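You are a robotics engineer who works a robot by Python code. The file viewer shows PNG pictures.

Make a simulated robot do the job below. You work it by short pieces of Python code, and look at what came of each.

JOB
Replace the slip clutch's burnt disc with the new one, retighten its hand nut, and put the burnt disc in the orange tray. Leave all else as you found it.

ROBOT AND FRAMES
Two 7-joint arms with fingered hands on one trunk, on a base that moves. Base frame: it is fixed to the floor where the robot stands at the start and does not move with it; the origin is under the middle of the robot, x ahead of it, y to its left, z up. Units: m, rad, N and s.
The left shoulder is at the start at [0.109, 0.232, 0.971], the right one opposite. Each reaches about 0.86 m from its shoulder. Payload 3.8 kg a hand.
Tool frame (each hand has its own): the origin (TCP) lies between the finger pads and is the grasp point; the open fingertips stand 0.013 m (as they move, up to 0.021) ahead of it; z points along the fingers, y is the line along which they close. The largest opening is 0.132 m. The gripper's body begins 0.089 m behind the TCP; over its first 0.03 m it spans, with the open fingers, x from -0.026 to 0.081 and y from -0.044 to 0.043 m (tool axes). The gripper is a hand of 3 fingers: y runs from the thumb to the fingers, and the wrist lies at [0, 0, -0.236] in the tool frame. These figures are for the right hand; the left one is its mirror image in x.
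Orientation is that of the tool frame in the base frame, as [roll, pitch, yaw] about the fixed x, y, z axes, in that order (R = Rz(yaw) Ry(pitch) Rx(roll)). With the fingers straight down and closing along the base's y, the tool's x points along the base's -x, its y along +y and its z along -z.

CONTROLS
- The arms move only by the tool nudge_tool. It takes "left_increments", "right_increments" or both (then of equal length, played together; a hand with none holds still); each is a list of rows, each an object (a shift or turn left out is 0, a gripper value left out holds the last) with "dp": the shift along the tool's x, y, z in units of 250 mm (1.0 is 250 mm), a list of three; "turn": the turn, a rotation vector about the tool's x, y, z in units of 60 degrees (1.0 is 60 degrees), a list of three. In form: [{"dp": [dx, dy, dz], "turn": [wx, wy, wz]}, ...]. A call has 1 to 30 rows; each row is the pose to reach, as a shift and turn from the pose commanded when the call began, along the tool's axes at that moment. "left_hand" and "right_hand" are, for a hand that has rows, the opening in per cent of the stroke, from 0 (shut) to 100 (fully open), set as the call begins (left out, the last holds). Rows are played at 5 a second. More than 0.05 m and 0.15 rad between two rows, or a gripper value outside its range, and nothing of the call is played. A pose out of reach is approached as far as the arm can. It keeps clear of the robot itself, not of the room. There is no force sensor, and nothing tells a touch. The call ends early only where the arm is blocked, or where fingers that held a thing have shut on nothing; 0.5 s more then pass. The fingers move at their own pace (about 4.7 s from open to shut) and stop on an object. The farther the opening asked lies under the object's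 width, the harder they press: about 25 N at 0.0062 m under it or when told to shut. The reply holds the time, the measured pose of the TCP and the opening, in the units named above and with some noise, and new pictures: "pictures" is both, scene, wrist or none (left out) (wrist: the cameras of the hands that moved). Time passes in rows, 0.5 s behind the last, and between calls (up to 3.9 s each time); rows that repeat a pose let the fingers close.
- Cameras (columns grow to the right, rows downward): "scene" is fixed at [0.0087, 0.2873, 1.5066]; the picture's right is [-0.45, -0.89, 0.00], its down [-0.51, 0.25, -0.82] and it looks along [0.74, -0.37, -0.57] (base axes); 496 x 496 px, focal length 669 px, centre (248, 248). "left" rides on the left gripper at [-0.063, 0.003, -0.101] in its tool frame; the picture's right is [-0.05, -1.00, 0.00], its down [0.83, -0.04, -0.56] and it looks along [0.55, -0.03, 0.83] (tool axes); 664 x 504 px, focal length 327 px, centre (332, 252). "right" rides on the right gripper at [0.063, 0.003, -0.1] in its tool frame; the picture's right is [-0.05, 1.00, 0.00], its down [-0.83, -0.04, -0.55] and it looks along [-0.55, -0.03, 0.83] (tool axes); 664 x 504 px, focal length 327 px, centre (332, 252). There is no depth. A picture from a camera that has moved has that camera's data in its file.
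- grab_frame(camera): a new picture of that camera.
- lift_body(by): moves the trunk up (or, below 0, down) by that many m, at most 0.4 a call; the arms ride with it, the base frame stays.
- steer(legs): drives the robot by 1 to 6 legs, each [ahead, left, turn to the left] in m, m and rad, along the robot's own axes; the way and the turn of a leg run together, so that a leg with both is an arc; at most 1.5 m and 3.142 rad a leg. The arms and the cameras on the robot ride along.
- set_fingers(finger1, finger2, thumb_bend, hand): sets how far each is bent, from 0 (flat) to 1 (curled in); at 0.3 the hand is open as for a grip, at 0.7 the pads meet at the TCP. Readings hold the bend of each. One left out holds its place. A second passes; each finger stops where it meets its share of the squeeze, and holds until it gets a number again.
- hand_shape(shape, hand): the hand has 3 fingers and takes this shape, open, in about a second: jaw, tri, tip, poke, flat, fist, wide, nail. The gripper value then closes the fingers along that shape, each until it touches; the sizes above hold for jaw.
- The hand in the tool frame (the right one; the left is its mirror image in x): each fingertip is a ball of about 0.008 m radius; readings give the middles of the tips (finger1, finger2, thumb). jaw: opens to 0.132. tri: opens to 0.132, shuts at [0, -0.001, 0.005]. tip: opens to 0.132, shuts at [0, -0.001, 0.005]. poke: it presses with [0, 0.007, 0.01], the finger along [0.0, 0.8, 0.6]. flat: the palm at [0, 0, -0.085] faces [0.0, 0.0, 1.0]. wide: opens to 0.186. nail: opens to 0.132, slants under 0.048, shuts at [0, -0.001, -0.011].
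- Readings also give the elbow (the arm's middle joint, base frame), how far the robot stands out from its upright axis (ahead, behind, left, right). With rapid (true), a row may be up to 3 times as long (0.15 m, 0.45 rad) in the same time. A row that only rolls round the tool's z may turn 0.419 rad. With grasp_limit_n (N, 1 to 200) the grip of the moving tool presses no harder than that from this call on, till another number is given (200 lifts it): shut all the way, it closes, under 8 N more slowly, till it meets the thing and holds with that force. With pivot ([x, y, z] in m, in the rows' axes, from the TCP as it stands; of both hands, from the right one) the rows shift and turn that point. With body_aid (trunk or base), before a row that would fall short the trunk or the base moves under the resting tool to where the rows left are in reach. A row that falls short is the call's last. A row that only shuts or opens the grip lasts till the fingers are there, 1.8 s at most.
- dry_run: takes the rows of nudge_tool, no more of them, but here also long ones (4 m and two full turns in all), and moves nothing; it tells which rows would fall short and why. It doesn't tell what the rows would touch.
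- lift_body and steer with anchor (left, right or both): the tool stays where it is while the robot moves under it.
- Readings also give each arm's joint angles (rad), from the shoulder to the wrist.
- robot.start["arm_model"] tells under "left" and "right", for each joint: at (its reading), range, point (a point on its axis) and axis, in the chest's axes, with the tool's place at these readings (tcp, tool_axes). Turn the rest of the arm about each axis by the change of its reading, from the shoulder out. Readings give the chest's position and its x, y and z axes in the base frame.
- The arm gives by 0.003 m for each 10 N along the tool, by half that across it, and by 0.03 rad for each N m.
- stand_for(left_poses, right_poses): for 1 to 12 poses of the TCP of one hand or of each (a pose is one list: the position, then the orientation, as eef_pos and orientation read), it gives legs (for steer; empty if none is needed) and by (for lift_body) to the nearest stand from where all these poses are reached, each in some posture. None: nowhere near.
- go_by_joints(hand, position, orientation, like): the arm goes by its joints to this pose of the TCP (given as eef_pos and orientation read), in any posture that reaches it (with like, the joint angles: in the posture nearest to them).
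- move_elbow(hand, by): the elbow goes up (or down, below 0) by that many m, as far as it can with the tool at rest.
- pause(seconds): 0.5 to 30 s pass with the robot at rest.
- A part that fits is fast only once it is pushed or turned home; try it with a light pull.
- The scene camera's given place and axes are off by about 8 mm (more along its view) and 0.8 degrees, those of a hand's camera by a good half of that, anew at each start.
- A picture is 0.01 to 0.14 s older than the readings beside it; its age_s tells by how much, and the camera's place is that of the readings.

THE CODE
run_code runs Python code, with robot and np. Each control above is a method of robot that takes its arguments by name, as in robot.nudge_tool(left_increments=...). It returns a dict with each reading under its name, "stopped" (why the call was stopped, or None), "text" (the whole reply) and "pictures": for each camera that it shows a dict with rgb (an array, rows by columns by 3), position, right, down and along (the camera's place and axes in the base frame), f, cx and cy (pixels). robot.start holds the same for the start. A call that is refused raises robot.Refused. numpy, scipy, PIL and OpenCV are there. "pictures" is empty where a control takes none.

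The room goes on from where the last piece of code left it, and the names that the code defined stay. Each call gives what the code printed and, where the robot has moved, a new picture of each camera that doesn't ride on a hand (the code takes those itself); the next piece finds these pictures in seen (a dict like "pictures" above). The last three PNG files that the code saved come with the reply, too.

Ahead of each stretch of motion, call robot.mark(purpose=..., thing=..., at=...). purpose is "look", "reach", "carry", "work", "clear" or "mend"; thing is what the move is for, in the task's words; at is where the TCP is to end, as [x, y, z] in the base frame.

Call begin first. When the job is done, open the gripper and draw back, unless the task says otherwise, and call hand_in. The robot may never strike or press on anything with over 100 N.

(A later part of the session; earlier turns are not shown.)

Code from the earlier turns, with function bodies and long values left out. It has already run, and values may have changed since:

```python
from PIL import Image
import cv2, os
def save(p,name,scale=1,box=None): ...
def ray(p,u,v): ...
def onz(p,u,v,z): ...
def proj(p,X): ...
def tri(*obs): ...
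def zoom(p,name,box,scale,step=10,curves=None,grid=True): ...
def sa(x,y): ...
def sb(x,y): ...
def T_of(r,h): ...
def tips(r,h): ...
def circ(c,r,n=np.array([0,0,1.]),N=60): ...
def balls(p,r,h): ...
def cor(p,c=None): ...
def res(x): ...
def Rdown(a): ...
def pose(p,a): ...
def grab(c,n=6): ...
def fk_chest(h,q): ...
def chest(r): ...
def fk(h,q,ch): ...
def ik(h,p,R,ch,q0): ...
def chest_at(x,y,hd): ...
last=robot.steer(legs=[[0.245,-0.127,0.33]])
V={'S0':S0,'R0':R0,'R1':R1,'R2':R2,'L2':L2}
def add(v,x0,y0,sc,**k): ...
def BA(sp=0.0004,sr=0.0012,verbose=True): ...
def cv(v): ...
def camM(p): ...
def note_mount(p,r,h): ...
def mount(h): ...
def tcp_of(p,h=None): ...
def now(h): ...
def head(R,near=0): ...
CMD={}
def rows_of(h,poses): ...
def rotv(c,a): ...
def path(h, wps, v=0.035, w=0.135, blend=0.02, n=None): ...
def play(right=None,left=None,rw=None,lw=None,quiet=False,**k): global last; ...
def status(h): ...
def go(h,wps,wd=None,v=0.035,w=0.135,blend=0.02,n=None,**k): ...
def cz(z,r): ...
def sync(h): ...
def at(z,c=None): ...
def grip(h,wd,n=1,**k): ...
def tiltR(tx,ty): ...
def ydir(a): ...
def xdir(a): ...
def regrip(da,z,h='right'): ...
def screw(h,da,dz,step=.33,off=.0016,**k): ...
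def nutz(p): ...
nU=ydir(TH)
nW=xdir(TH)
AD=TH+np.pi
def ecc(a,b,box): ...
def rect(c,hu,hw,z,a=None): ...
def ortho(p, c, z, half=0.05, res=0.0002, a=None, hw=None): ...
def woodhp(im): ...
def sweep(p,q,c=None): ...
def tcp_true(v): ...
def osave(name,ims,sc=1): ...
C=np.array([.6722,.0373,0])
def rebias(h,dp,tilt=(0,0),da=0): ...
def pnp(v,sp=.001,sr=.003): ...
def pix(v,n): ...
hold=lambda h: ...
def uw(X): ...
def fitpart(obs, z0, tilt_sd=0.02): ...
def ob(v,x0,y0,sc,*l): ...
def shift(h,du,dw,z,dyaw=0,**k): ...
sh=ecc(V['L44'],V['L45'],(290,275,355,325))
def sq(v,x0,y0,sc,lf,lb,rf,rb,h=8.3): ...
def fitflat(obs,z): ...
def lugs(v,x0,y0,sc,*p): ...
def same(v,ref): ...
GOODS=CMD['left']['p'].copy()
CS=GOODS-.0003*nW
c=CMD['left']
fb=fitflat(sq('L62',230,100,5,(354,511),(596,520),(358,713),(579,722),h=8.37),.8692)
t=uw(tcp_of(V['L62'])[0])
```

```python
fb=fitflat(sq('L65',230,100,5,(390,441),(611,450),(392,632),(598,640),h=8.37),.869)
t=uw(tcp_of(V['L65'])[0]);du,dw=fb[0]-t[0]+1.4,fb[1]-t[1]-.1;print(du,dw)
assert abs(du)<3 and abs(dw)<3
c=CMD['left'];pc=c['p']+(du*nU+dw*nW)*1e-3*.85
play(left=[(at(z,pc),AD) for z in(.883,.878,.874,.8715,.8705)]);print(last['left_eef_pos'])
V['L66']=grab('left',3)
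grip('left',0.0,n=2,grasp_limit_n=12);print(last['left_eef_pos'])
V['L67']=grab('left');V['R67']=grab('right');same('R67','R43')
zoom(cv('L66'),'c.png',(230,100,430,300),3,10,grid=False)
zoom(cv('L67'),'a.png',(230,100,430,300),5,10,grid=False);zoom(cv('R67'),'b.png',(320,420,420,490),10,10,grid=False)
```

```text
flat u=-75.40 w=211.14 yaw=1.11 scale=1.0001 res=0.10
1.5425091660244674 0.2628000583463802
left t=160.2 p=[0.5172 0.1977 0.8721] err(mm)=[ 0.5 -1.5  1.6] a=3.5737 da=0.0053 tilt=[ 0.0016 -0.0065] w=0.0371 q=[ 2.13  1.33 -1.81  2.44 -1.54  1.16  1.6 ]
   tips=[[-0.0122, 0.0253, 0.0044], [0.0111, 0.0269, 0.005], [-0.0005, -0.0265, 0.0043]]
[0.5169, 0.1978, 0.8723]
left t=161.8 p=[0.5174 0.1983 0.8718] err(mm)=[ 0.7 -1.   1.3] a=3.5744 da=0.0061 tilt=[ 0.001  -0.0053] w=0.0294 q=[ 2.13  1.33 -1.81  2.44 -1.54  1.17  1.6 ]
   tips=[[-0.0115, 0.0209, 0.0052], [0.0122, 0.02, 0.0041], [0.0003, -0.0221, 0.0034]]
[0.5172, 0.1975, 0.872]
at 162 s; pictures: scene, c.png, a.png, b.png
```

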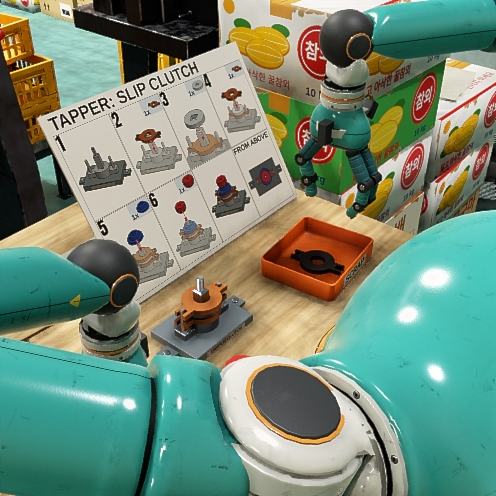

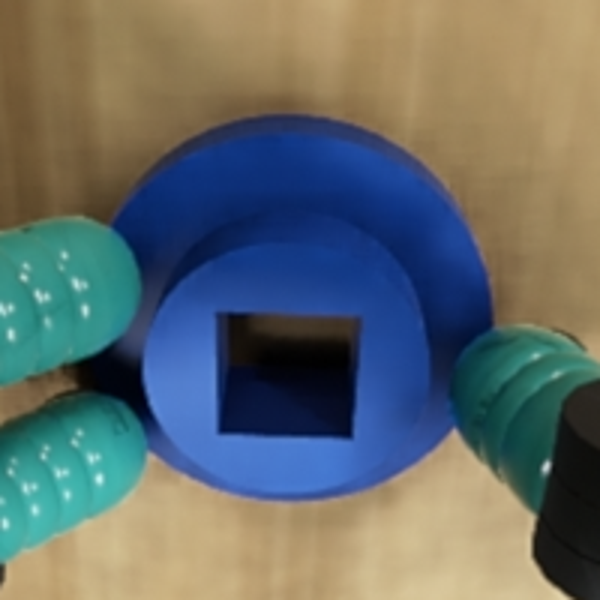

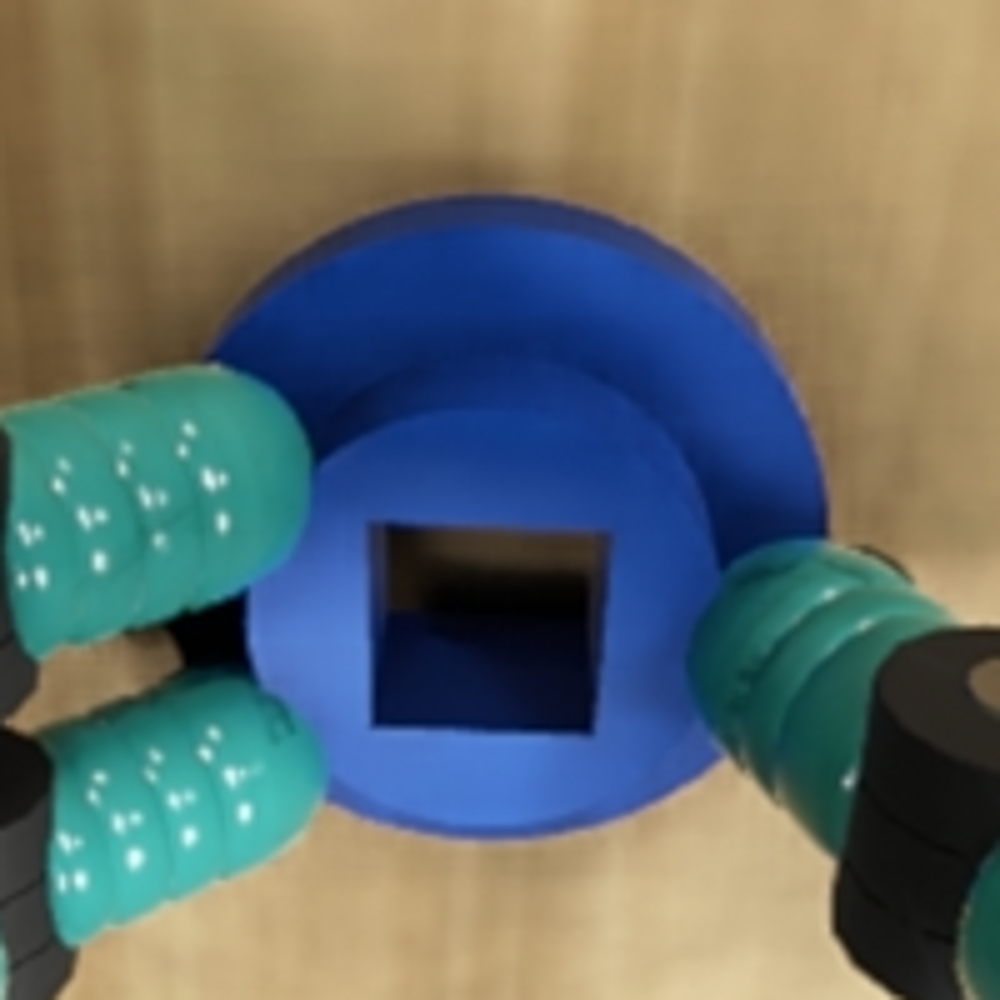

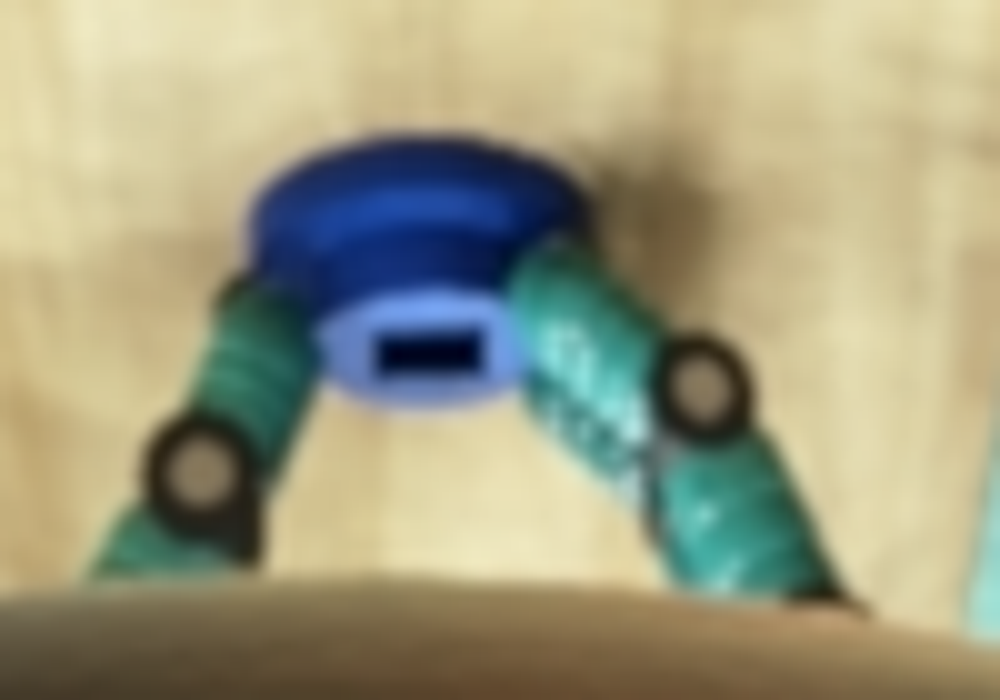

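```python
def eccb(a,b,box,ch=2):
    f=lambda p:p['rgb'][box[1]:box[3],box[0]:box[2],ch].astype(np.float32)
    W=np.eye(2,3,dtype=np.float32);cc,W=cv2.findTransformECC(f(a),f(b),W,cv2.MOTION_TRANSLATION);return W[:,2],cc
robot.mark(purpose='carry',thing='blue pressure plate onto the clutch',at=list(at(.93)))
shift('left',0,0,.879,v=.004)
V['L68']=grab('left');V['R68']=grab('right');same('R68','R43')
print(eccb(V['L67'],V['L68'],(298,198,358,254)))
zoom(cv('L68'),'a.png',(230,100,430,300),5,10,grid=False);zoom(cv('R68'),'b.png',(320,420,420,490),10,10,grid=False)
```

```text
left t=163.1 p=[0.5161 0.1985 0.8786] err(mm)=[-0.7 -0.8 -0.4] a=3.5742 da=0.0059 tilt=[ 0.0014 -0.0027] w=0.029 q=[ 2.14  1.34 -1.8   2.45 -1.52  1.18  1.6 ]
   tips=[[-0.0115, 0.0209, 0.0052], [0.0122, 0.02, 0.0041], [0.0004, -0.022, 0.0047]]
(array([-0.6378, -0.8387], dtype=float32), 0.9931236121960071)
at 163 s; pictures: scene, a.png, b.png
```

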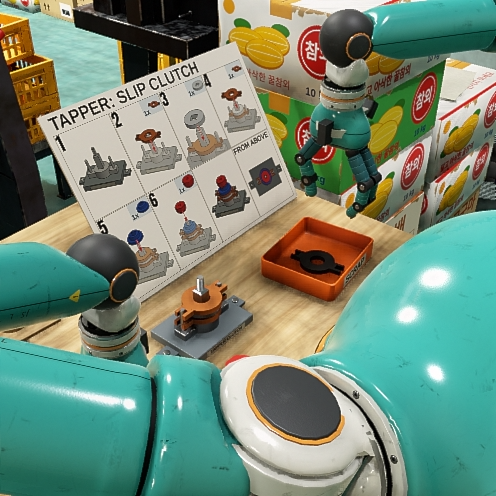

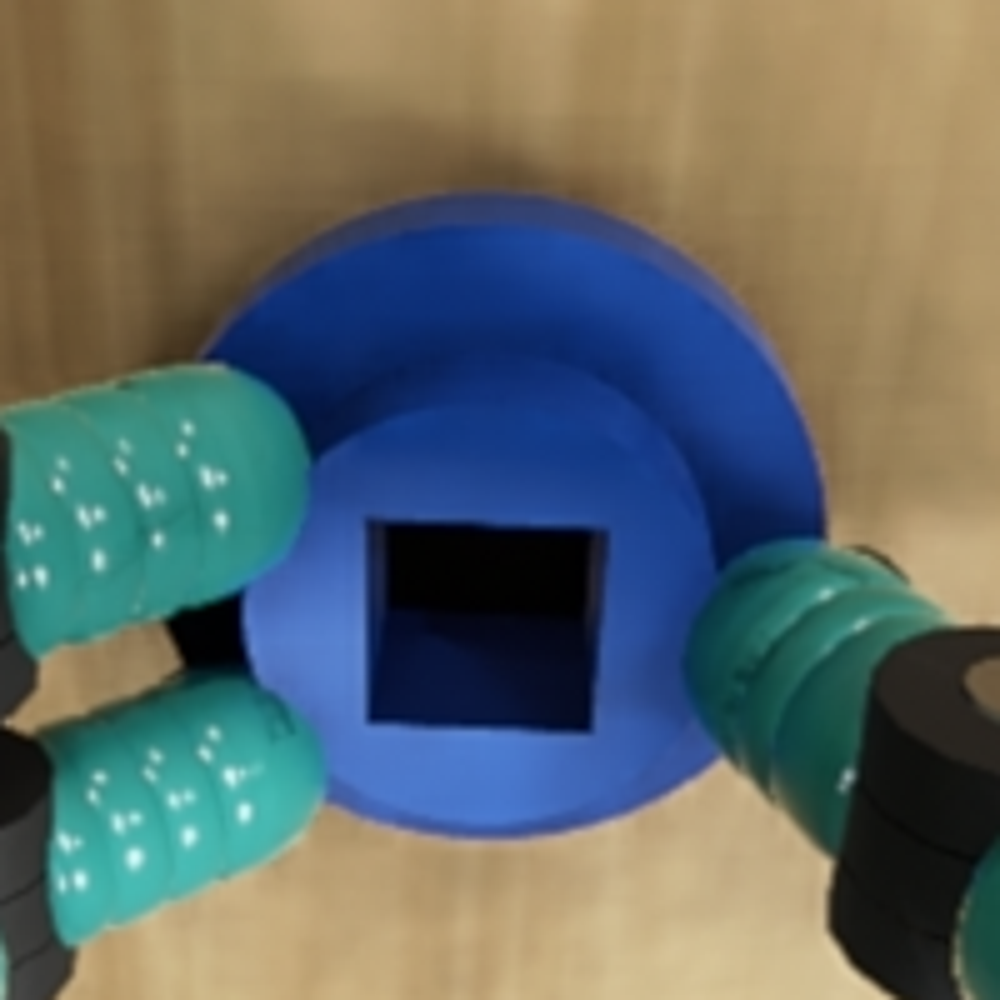

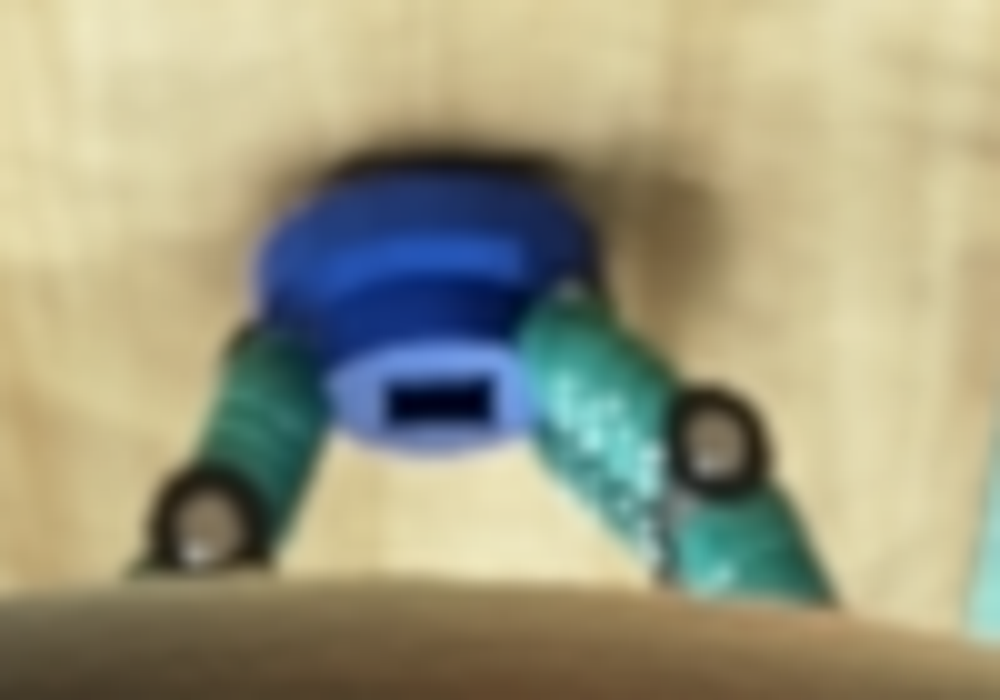

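```python
fb=fitflat(sq('L68',230,100,5,(364,518),(609,531),(366,722),(594,733),h=8.37),.8755)
t=uw(tcp_of(V['L68'])[0]);print(fb[:2]-t[:2])
CS=GOODS+((-1.1-(fb[0]-t[0]))*nU+(.1-(fb[1]-t[1]))*nW)*1e-3;AB=AD-np.radians(fb[2]);print(uw(CS),uw(GOODS))
go('left',[(at(.888,C-.055*nU+.155*nW),AB)],v=.025,quiet=True)
V['L69']=grab('left');sh=eccb(V['L68'],V['L69'],(298,198,358,254));print(sh)
zoom(cv('L69'),'c.png',(230,100,430,300),5,10,grid=False)
assert np.abs(sh[0]).max()<.45
go('left',[(at(.982,C-.025*nU+.075*nW),AB),(at(.982,CS),AB),(at(.972,CS),AB)],v=.028,blend=.02)
V['L70']=grab('left');V['R70']=grab('right');V['S70']=grab('scene')
zoom(cv('L70'),'a.png',(180,0,480,350),3.6,10,grid=False);zoom(cv('R70'),'b.png',(215,285,415,485),6,10,grid=False)
zoom(cv('S70'),'c.png',(160,225,245,345),8,10,grid=False)
```

```text
flat u=-76.12 w=211.95 yaw=0.55 scale=1.0027 res=0.18
[-0.6969  0.5704]
[  2.319    0.7688 903.5118] [  2.7221   1.2393 903.5118]
(array([ 0.0406, -0.1477], dtype=float32), 0.9898456300158601)
left t=166.6 p=[0.6752 0.0382 0.9746] err(mm)=[ 1.2 -0.7  2.6] a=3.5644 da=0.0057 tilt=[ 0.0012 -0.0045] w=0.029 q=[ 2.33  0.71 -1.61  1.74 -1.16  1.35  1.52]
   tips=[[-0.0115, 0.0209, 0.0052], [0.0122, 0.02, 0.0041], [0.0004, -0.022, 0.0047]]
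at 167 s; pictures: scene, a.png, b.png, c.png
```

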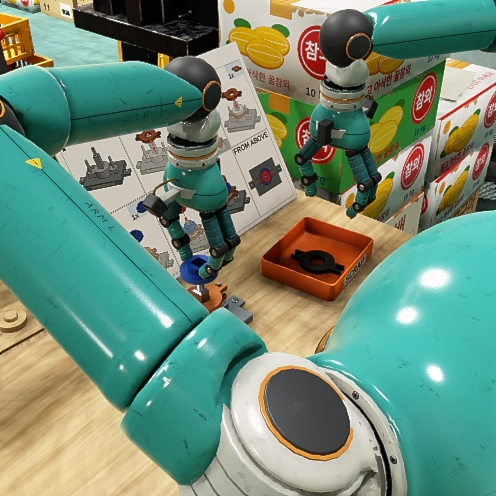

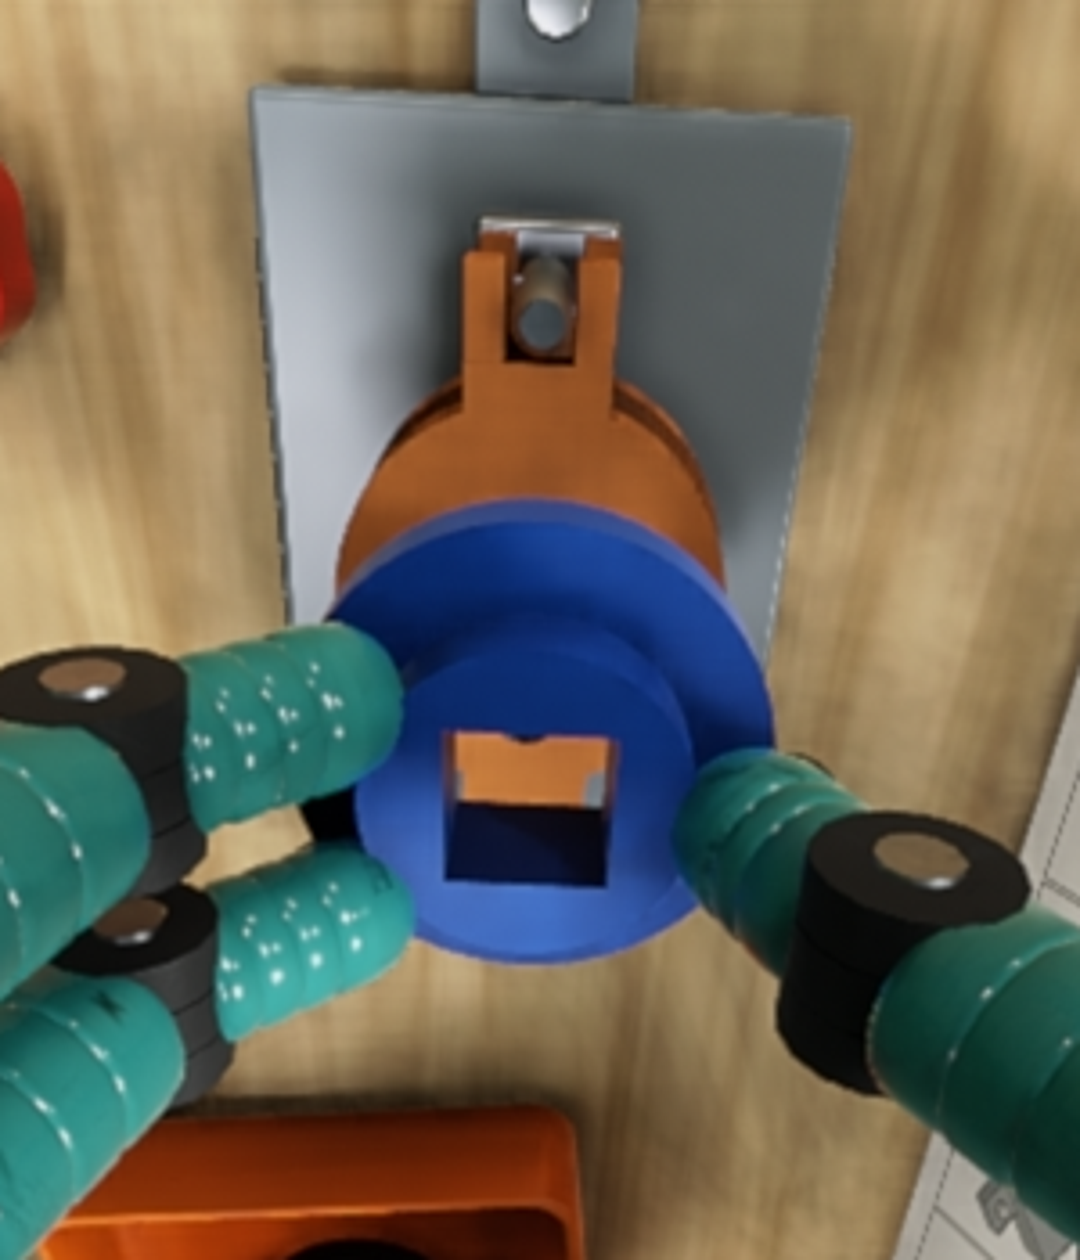

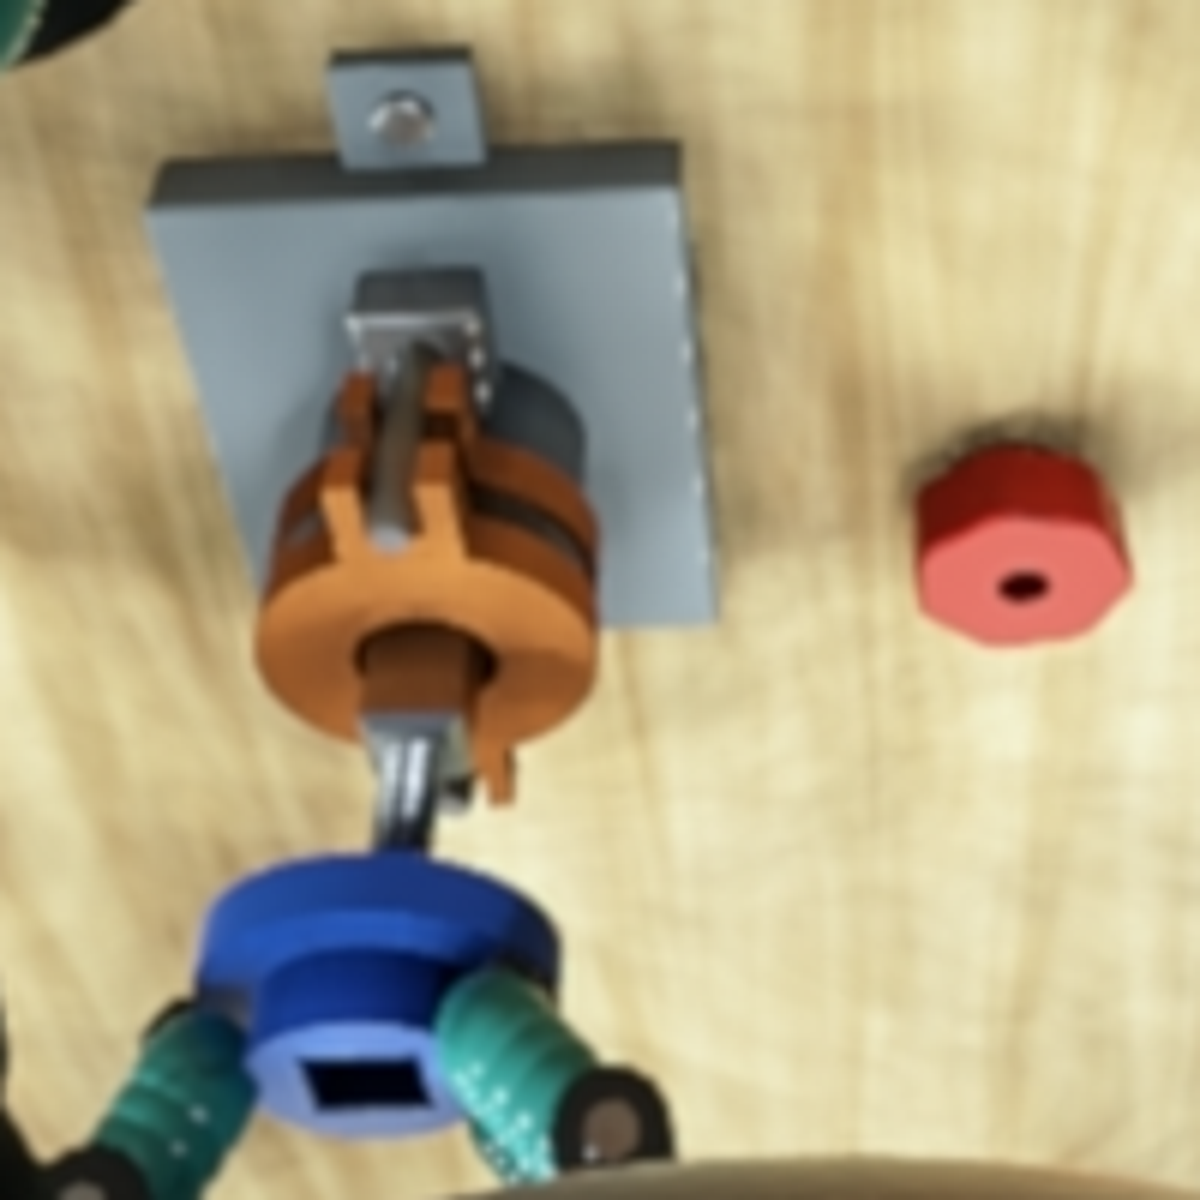

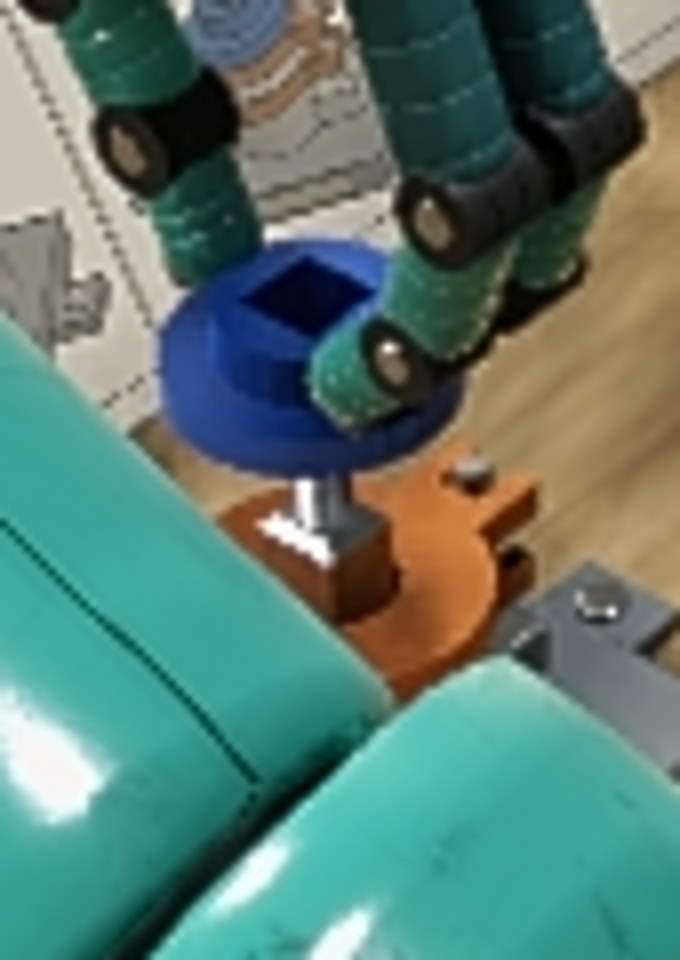

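```python
add('L70',180,0,3.6,FL=(250,94),BL=(853,127),pinL=(542,326));pnp('L70');same('R70','R57')
oB=sq('L70',180,0,3.6,(442,731),(619,740),(443,879),(607,887),h=8.37)
x=fitpart(oB+sq('R70',215,285,6,(434,1105),(314,1112),(417,1056),(295,1059),h=8.37)+ob('S70',160,225,8,((0,0,0),(308,297))),.97,tilt_sd=.012)
fitflat(oB,x[2])
assert abs(x[0])<.0022 and abs(x[1])<.0022
shift('left',-x[0]*1e3*.8,(-.2-x[1]*1e3)*.8,CMD['left']['p'][2]-(x[2]-.9455),-np.degrees(x[3]),v=.009)
V['L71']=grab('left');V['R71']=grab('right');V['S71']=grab('scene');same('R71','R43')
zoom(cv('L71'),'a.png',(180,0,480,350),3.6,10,grid=False);zoom(cv('R71'),'b.png',(215,285,415,485),6,10,grid=False,curves=[cz(.9455,.017),cz(.9275,.026)])
```

```text
L70 tcp [0.6737 0.0382 0.9733] tilt [-0.0021 -0.0042] da -0.0048 res [ 0.1 -0.2 -0.3 -0.   0.1  0.1]
part u=0.95 w=1.12 z=0.9704 yaw=0.02 tilt=[-0.74 -0.45] res [ 0.3 -0.1 -0.2 -0.2  0.2  0.2 -0.3  0.1  0.1  0.7  0.1  0.1  0.1 -0.5 -0.3 -0.3 -0.1 -0.2]
flat u=0.97 w=1.10 yaw=-0.11 scale=1.0050 res=0.10
left t=168.0 p=[0.6735 0.0373 0.9481] err(mm)=[-0.3 -0.4  1. ] a=3.5657 da=0.0073 tilt=[ 0.001  -0.0061] w=0.029 q=[ 2.29  0.7  -1.63  1.76 -1.2   1.31  1.55]
   tips=[[-0.0115, 0.0209, 0.0052], [0.0122, 0.02, 0.0041], [0.0004, -0.022, 0.0047]]
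at 168 s; pictures: scene, a.png, b.png
```

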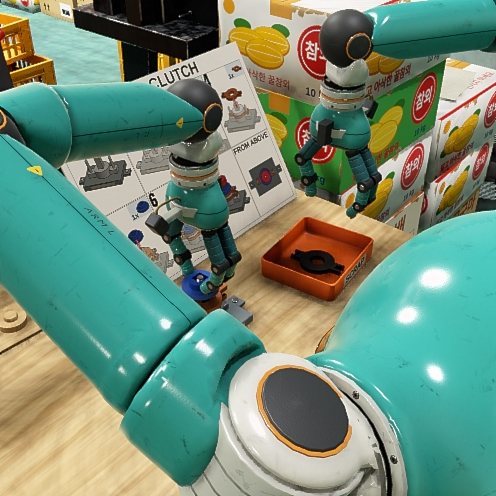

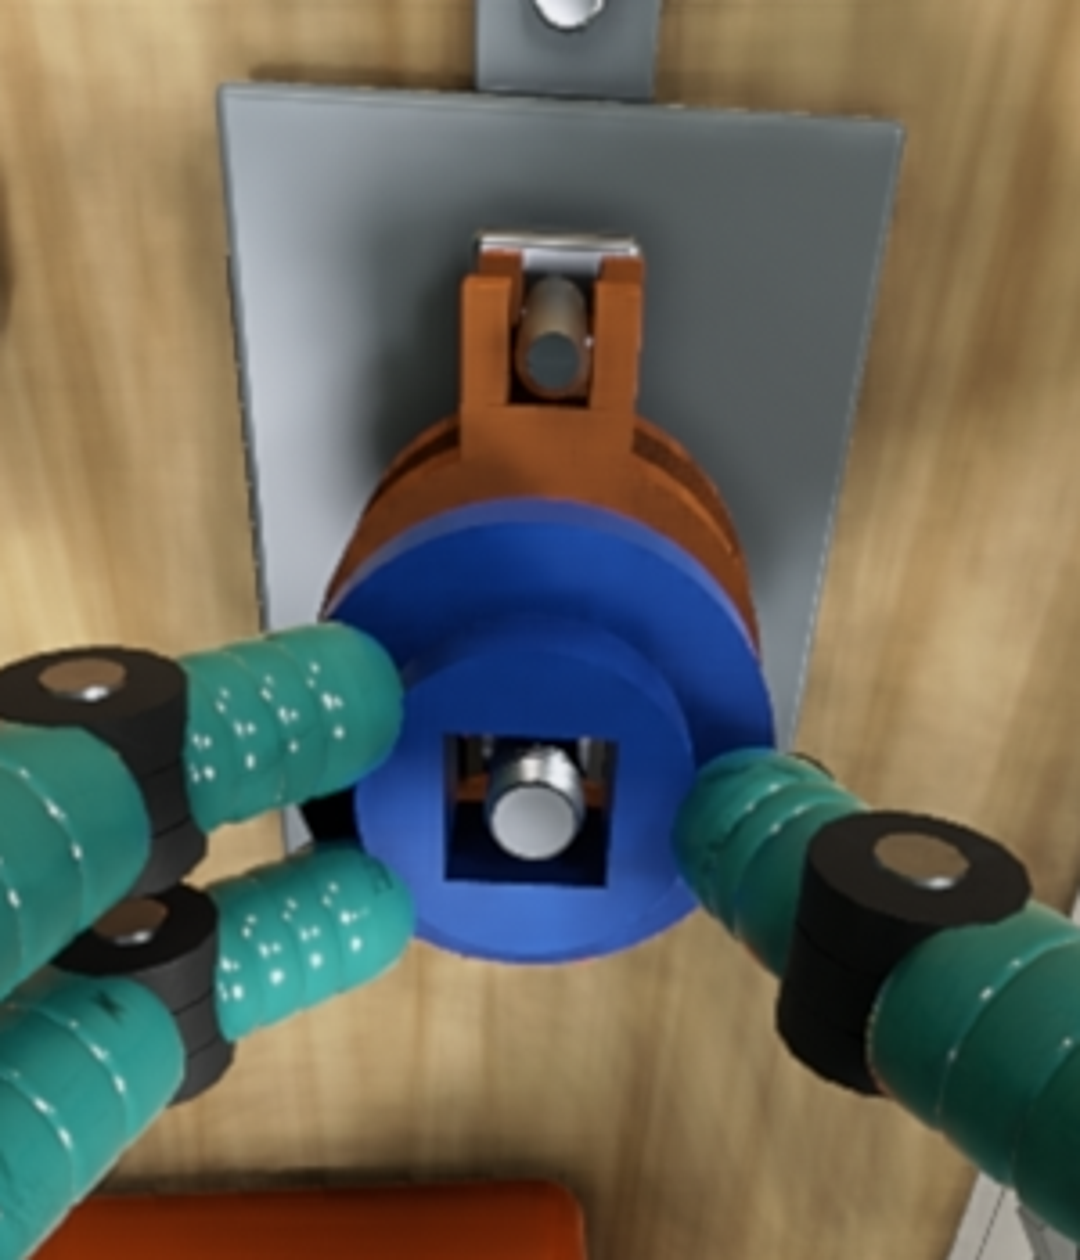

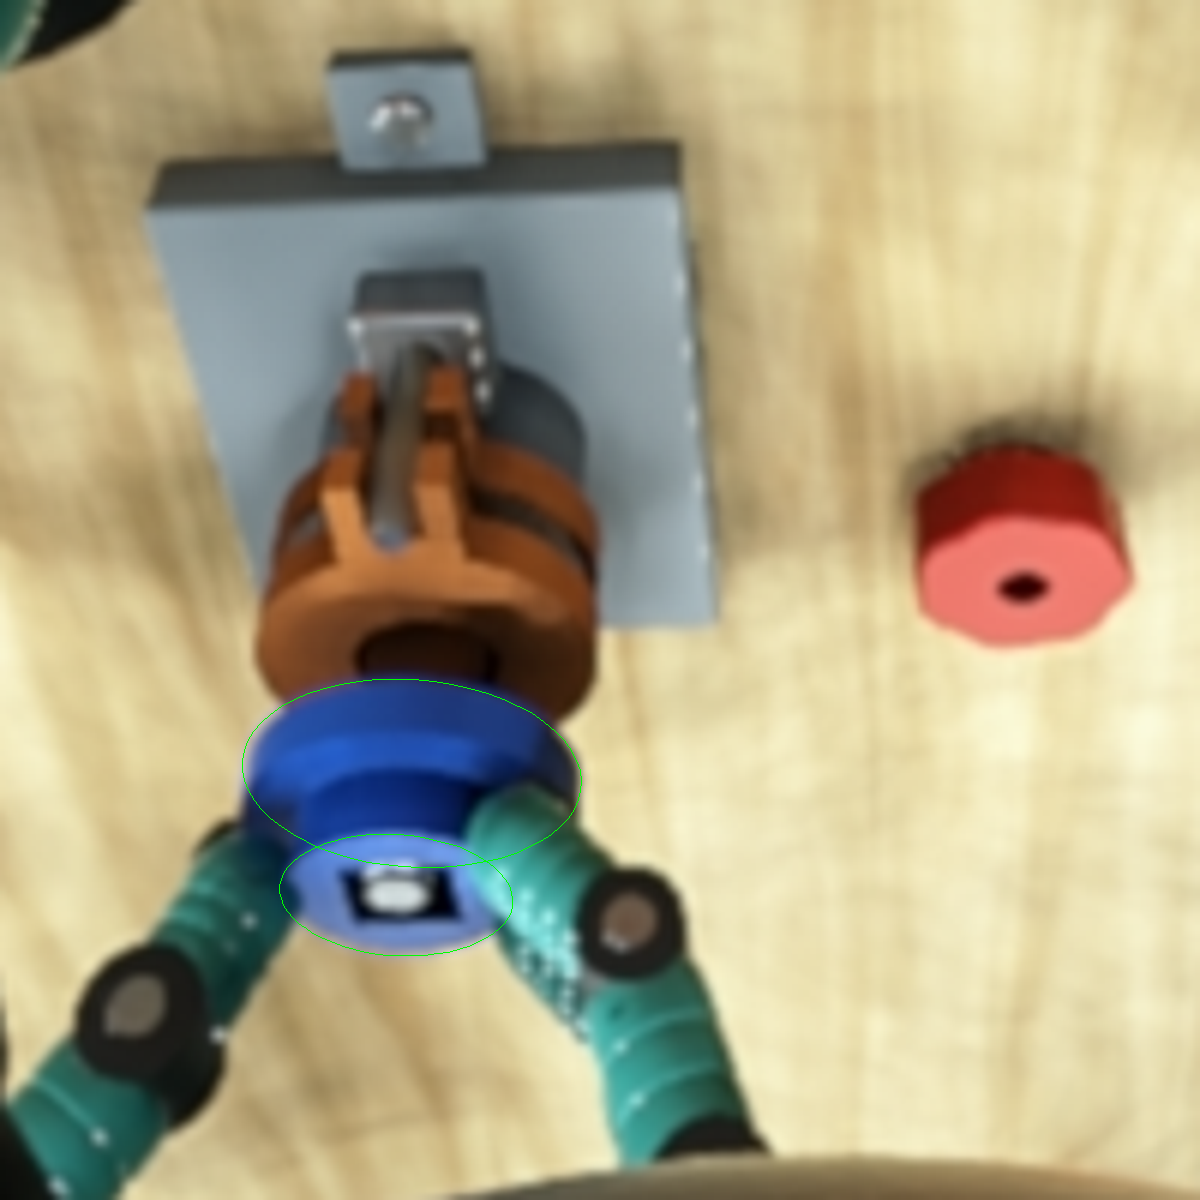

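```python
add('L71',180,0,3.6,FL=(216,93),BL=(906,133),pinL=(551,360),stud=(532,820));pnp('L71')
x=fitpart([('L71',q,uv) for v,q,uv in oB]+sq('R71',215,285,6,(464,920),(354,925),(449,868),(337,872),h=8.37),.945,tilt_sd=.012)
du,dw=-x[0]*1e3*.7,(-.2-x[1]*1e3)*.7
assert abs(du)<.8 and abs(dw)<.8 and abs(x[3])<.012
c=CMD['left'];pc=c['p']+(du*nU+dw*nW)*1e-3;z0=c['p'][2];ZS=z0-x[2]
play(left=[(at(z0-d,pc),c['a']-x[3]*.7) for d in(.001,.0025,.004,.0055,.007,.008)])
print(last['left_eef_pos'])
assert last['left_eef_pos'][2]<z0-.0055
shift('left',0,0,.9268+ZS-.0007,v=.004);print(last['left_eef_pos'])
V['L72']=grab('left');V['R72']=grab('right');same('R72','R43')
zoom(cv('L72'),'a.png',(180,0,480,350),2.5,10,grid=False);zoom(cv('R72'),'b.png',(225,310,355,450),7,10,grid=False,curves=[cz(.9268,.017),cz(.9168,.026)])
```

```text
L71 tcp [0.6725 0.0374 0.948 ] tilt [-0.0034  0.0002] da -0.0032 res [ 0.9 -0.5 -1.1 -0.7  0.5  0.3 -0.3  0.6]
part u=-0.44 w=0.80 z=0.9451 yaw=0.11 tilt=[-0.67 -0.36] res [ 0.3 -0.1 -0.2 -0.3  0.2  0.3 -0.4  0.1  0.1  0.6 -0.1  0.4  0.2 -0.4 -0.4 -0.5]
left t=169.5 p=[0.675  0.0376 0.941 ] err(mm)=[0.7 0.4 1.9] a=3.5657 da=0.0087 tilt=[ 0.0023 -0.0041] w=0.029 q=[ 2.28  0.69 -1.64  1.76 -1.22  1.3   1.55]
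   tips=[[-0.0115, 0.0209, 0.0052], [0.0122, 0.02, 0.0041], [0.0004, -0.022, 0.0047]]
[0.6743, 0.0363, 0.94]
left t=170.7 p=[0.6748 0.0359 0.9302] err(mm)=[ 0.5 -1.2  2.1] a=3.5643 da=0.0074 tilt=[ 0.0009 -0.0046] w=0.029 q=[ 2.27  0.68 -1.65  1.76 -1.24  1.28  1.56]
   tips=[[-0.0115, 0.0209, 0.0052], [0.0122, 0.02, 0.0041], [0.0004, -0.022, 0.0047]]
[0.6744, 0.0365, 0.9298]
at 171 s; pictures: scene, a.png, b.png
```

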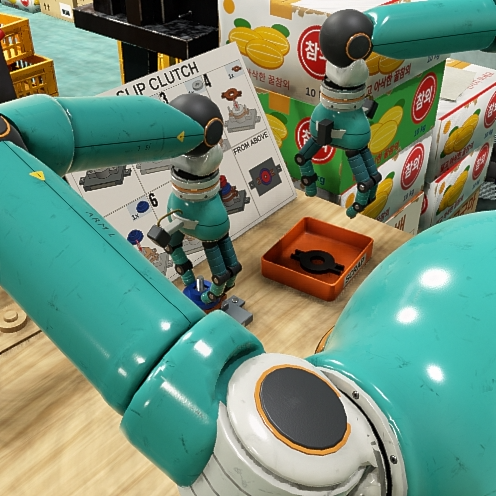

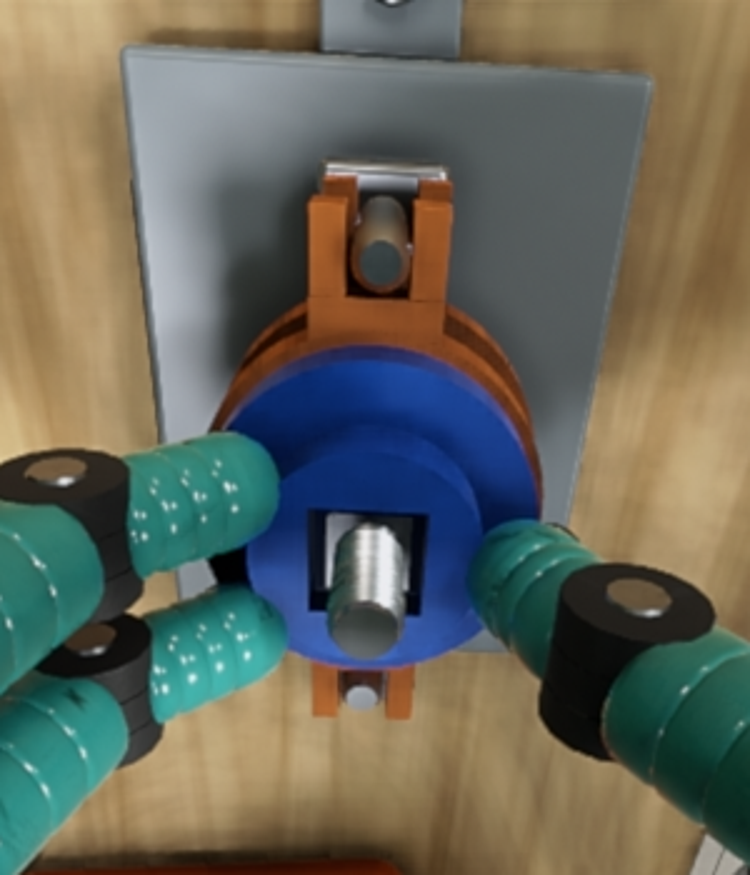

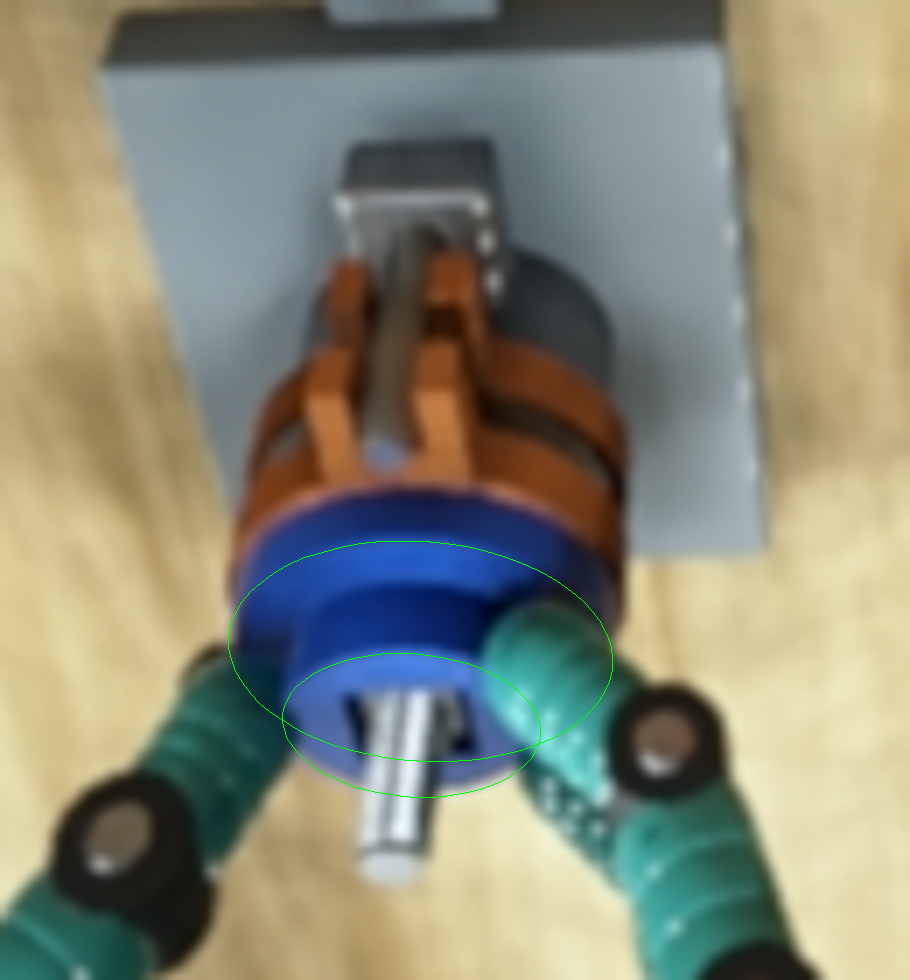

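```python
LW=C+.03*nU+.23*nW
robot.mark(purpose='clear',thing='blue pressure plate',at=list(at(1.01,LW)))
grip('left',.05)
PNg=np.array([.5646,.031,0])
robot.mark(purpose='reach',thing='hand nut (left hand draws back)',at=list(at(.87,PNg)))
pl=path('left',[(at(.985,CMD['left']['p']),AD),(at(1.01,LW),AD)],blend=.02)
pr=hold('right')*3+path('right',[(at(.985,PNg),AD),(at(.90,PNg),AD)],blend=.04)
print(min(np.linalg.norm((pr[i][0]-pl[min(i,len(pl)-1)][0])[:2]) for i in range(len(pr))))
play(right=pr,left=pl,rw=.054)
V['R73']=grab('right');V['L73']=grab('left');V['S73']=grab('scene');print(last['right_eef_pos'])
zoom(cv('R73'),'a.png',(230,100,450,300),5,10,grid=False);save(V['L73'],'b.png',2)
Image.fromarray(np.hstack([cv2.resize(V[k]['rgb'][265:345,165:240],None,fx=9,fy=9,interpolation=cv2.INTER_CUBIC) for k in('S13','S73')])).save('c.png')
```

```text
left t=172.2 p=[0.6753 0.0367 0.9285] err(mm)=[ 1.  -0.5  0.4] a=3.5645 da=0.0075 tilt=[ 0.0031 -0.006 ] w=0.0502 q=[ 2.26  0.68 -1.65  1.76 -1.24  1.28  1.56]
   tips=[[-0.0118, 0.0339, 0.0047], [0.0126, 0.0326, 0.0051], [0.0004, -0.034, 0.0043]]
0.23152260971297975
right t=175.6 p=[0.5641 0.0323 0.9008] err(mm)=[-0.5  1.3  0.8] a=3.5655 da=-0.0029 tilt=[ 0.0032 -0.0073] w=0.0541 q=[ 2.1   0.68 -1.47  2.13  1.7  -1.36 -1.34]
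   tips=[[0.0119, 0.0353, 0.0055], [-0.0123, 0.035, 0.0057], [0.0006, -0.0358, 0.003]]
left t=175.6 p=[0.6019 0.2568 1.0098] err(mm)=[-2.4 -2.2 -0.2] a=3.5753 da=0.0070 tilt=[ 0.0019 -0.0045] w=0.0501 q=[ 2.28  1.39 -1.61  2.02 -1.17  1.49  1.16]
   tips=[[-0.0113, 0.0326, 0.0049], [0.0118, 0.0323, 0.0057], [0.0004, -0.034, 0.0043]]
[0.5639, 0.0312, 0.9006]
at 176 s; pictures: scene, a.png, b.png, c.png
```

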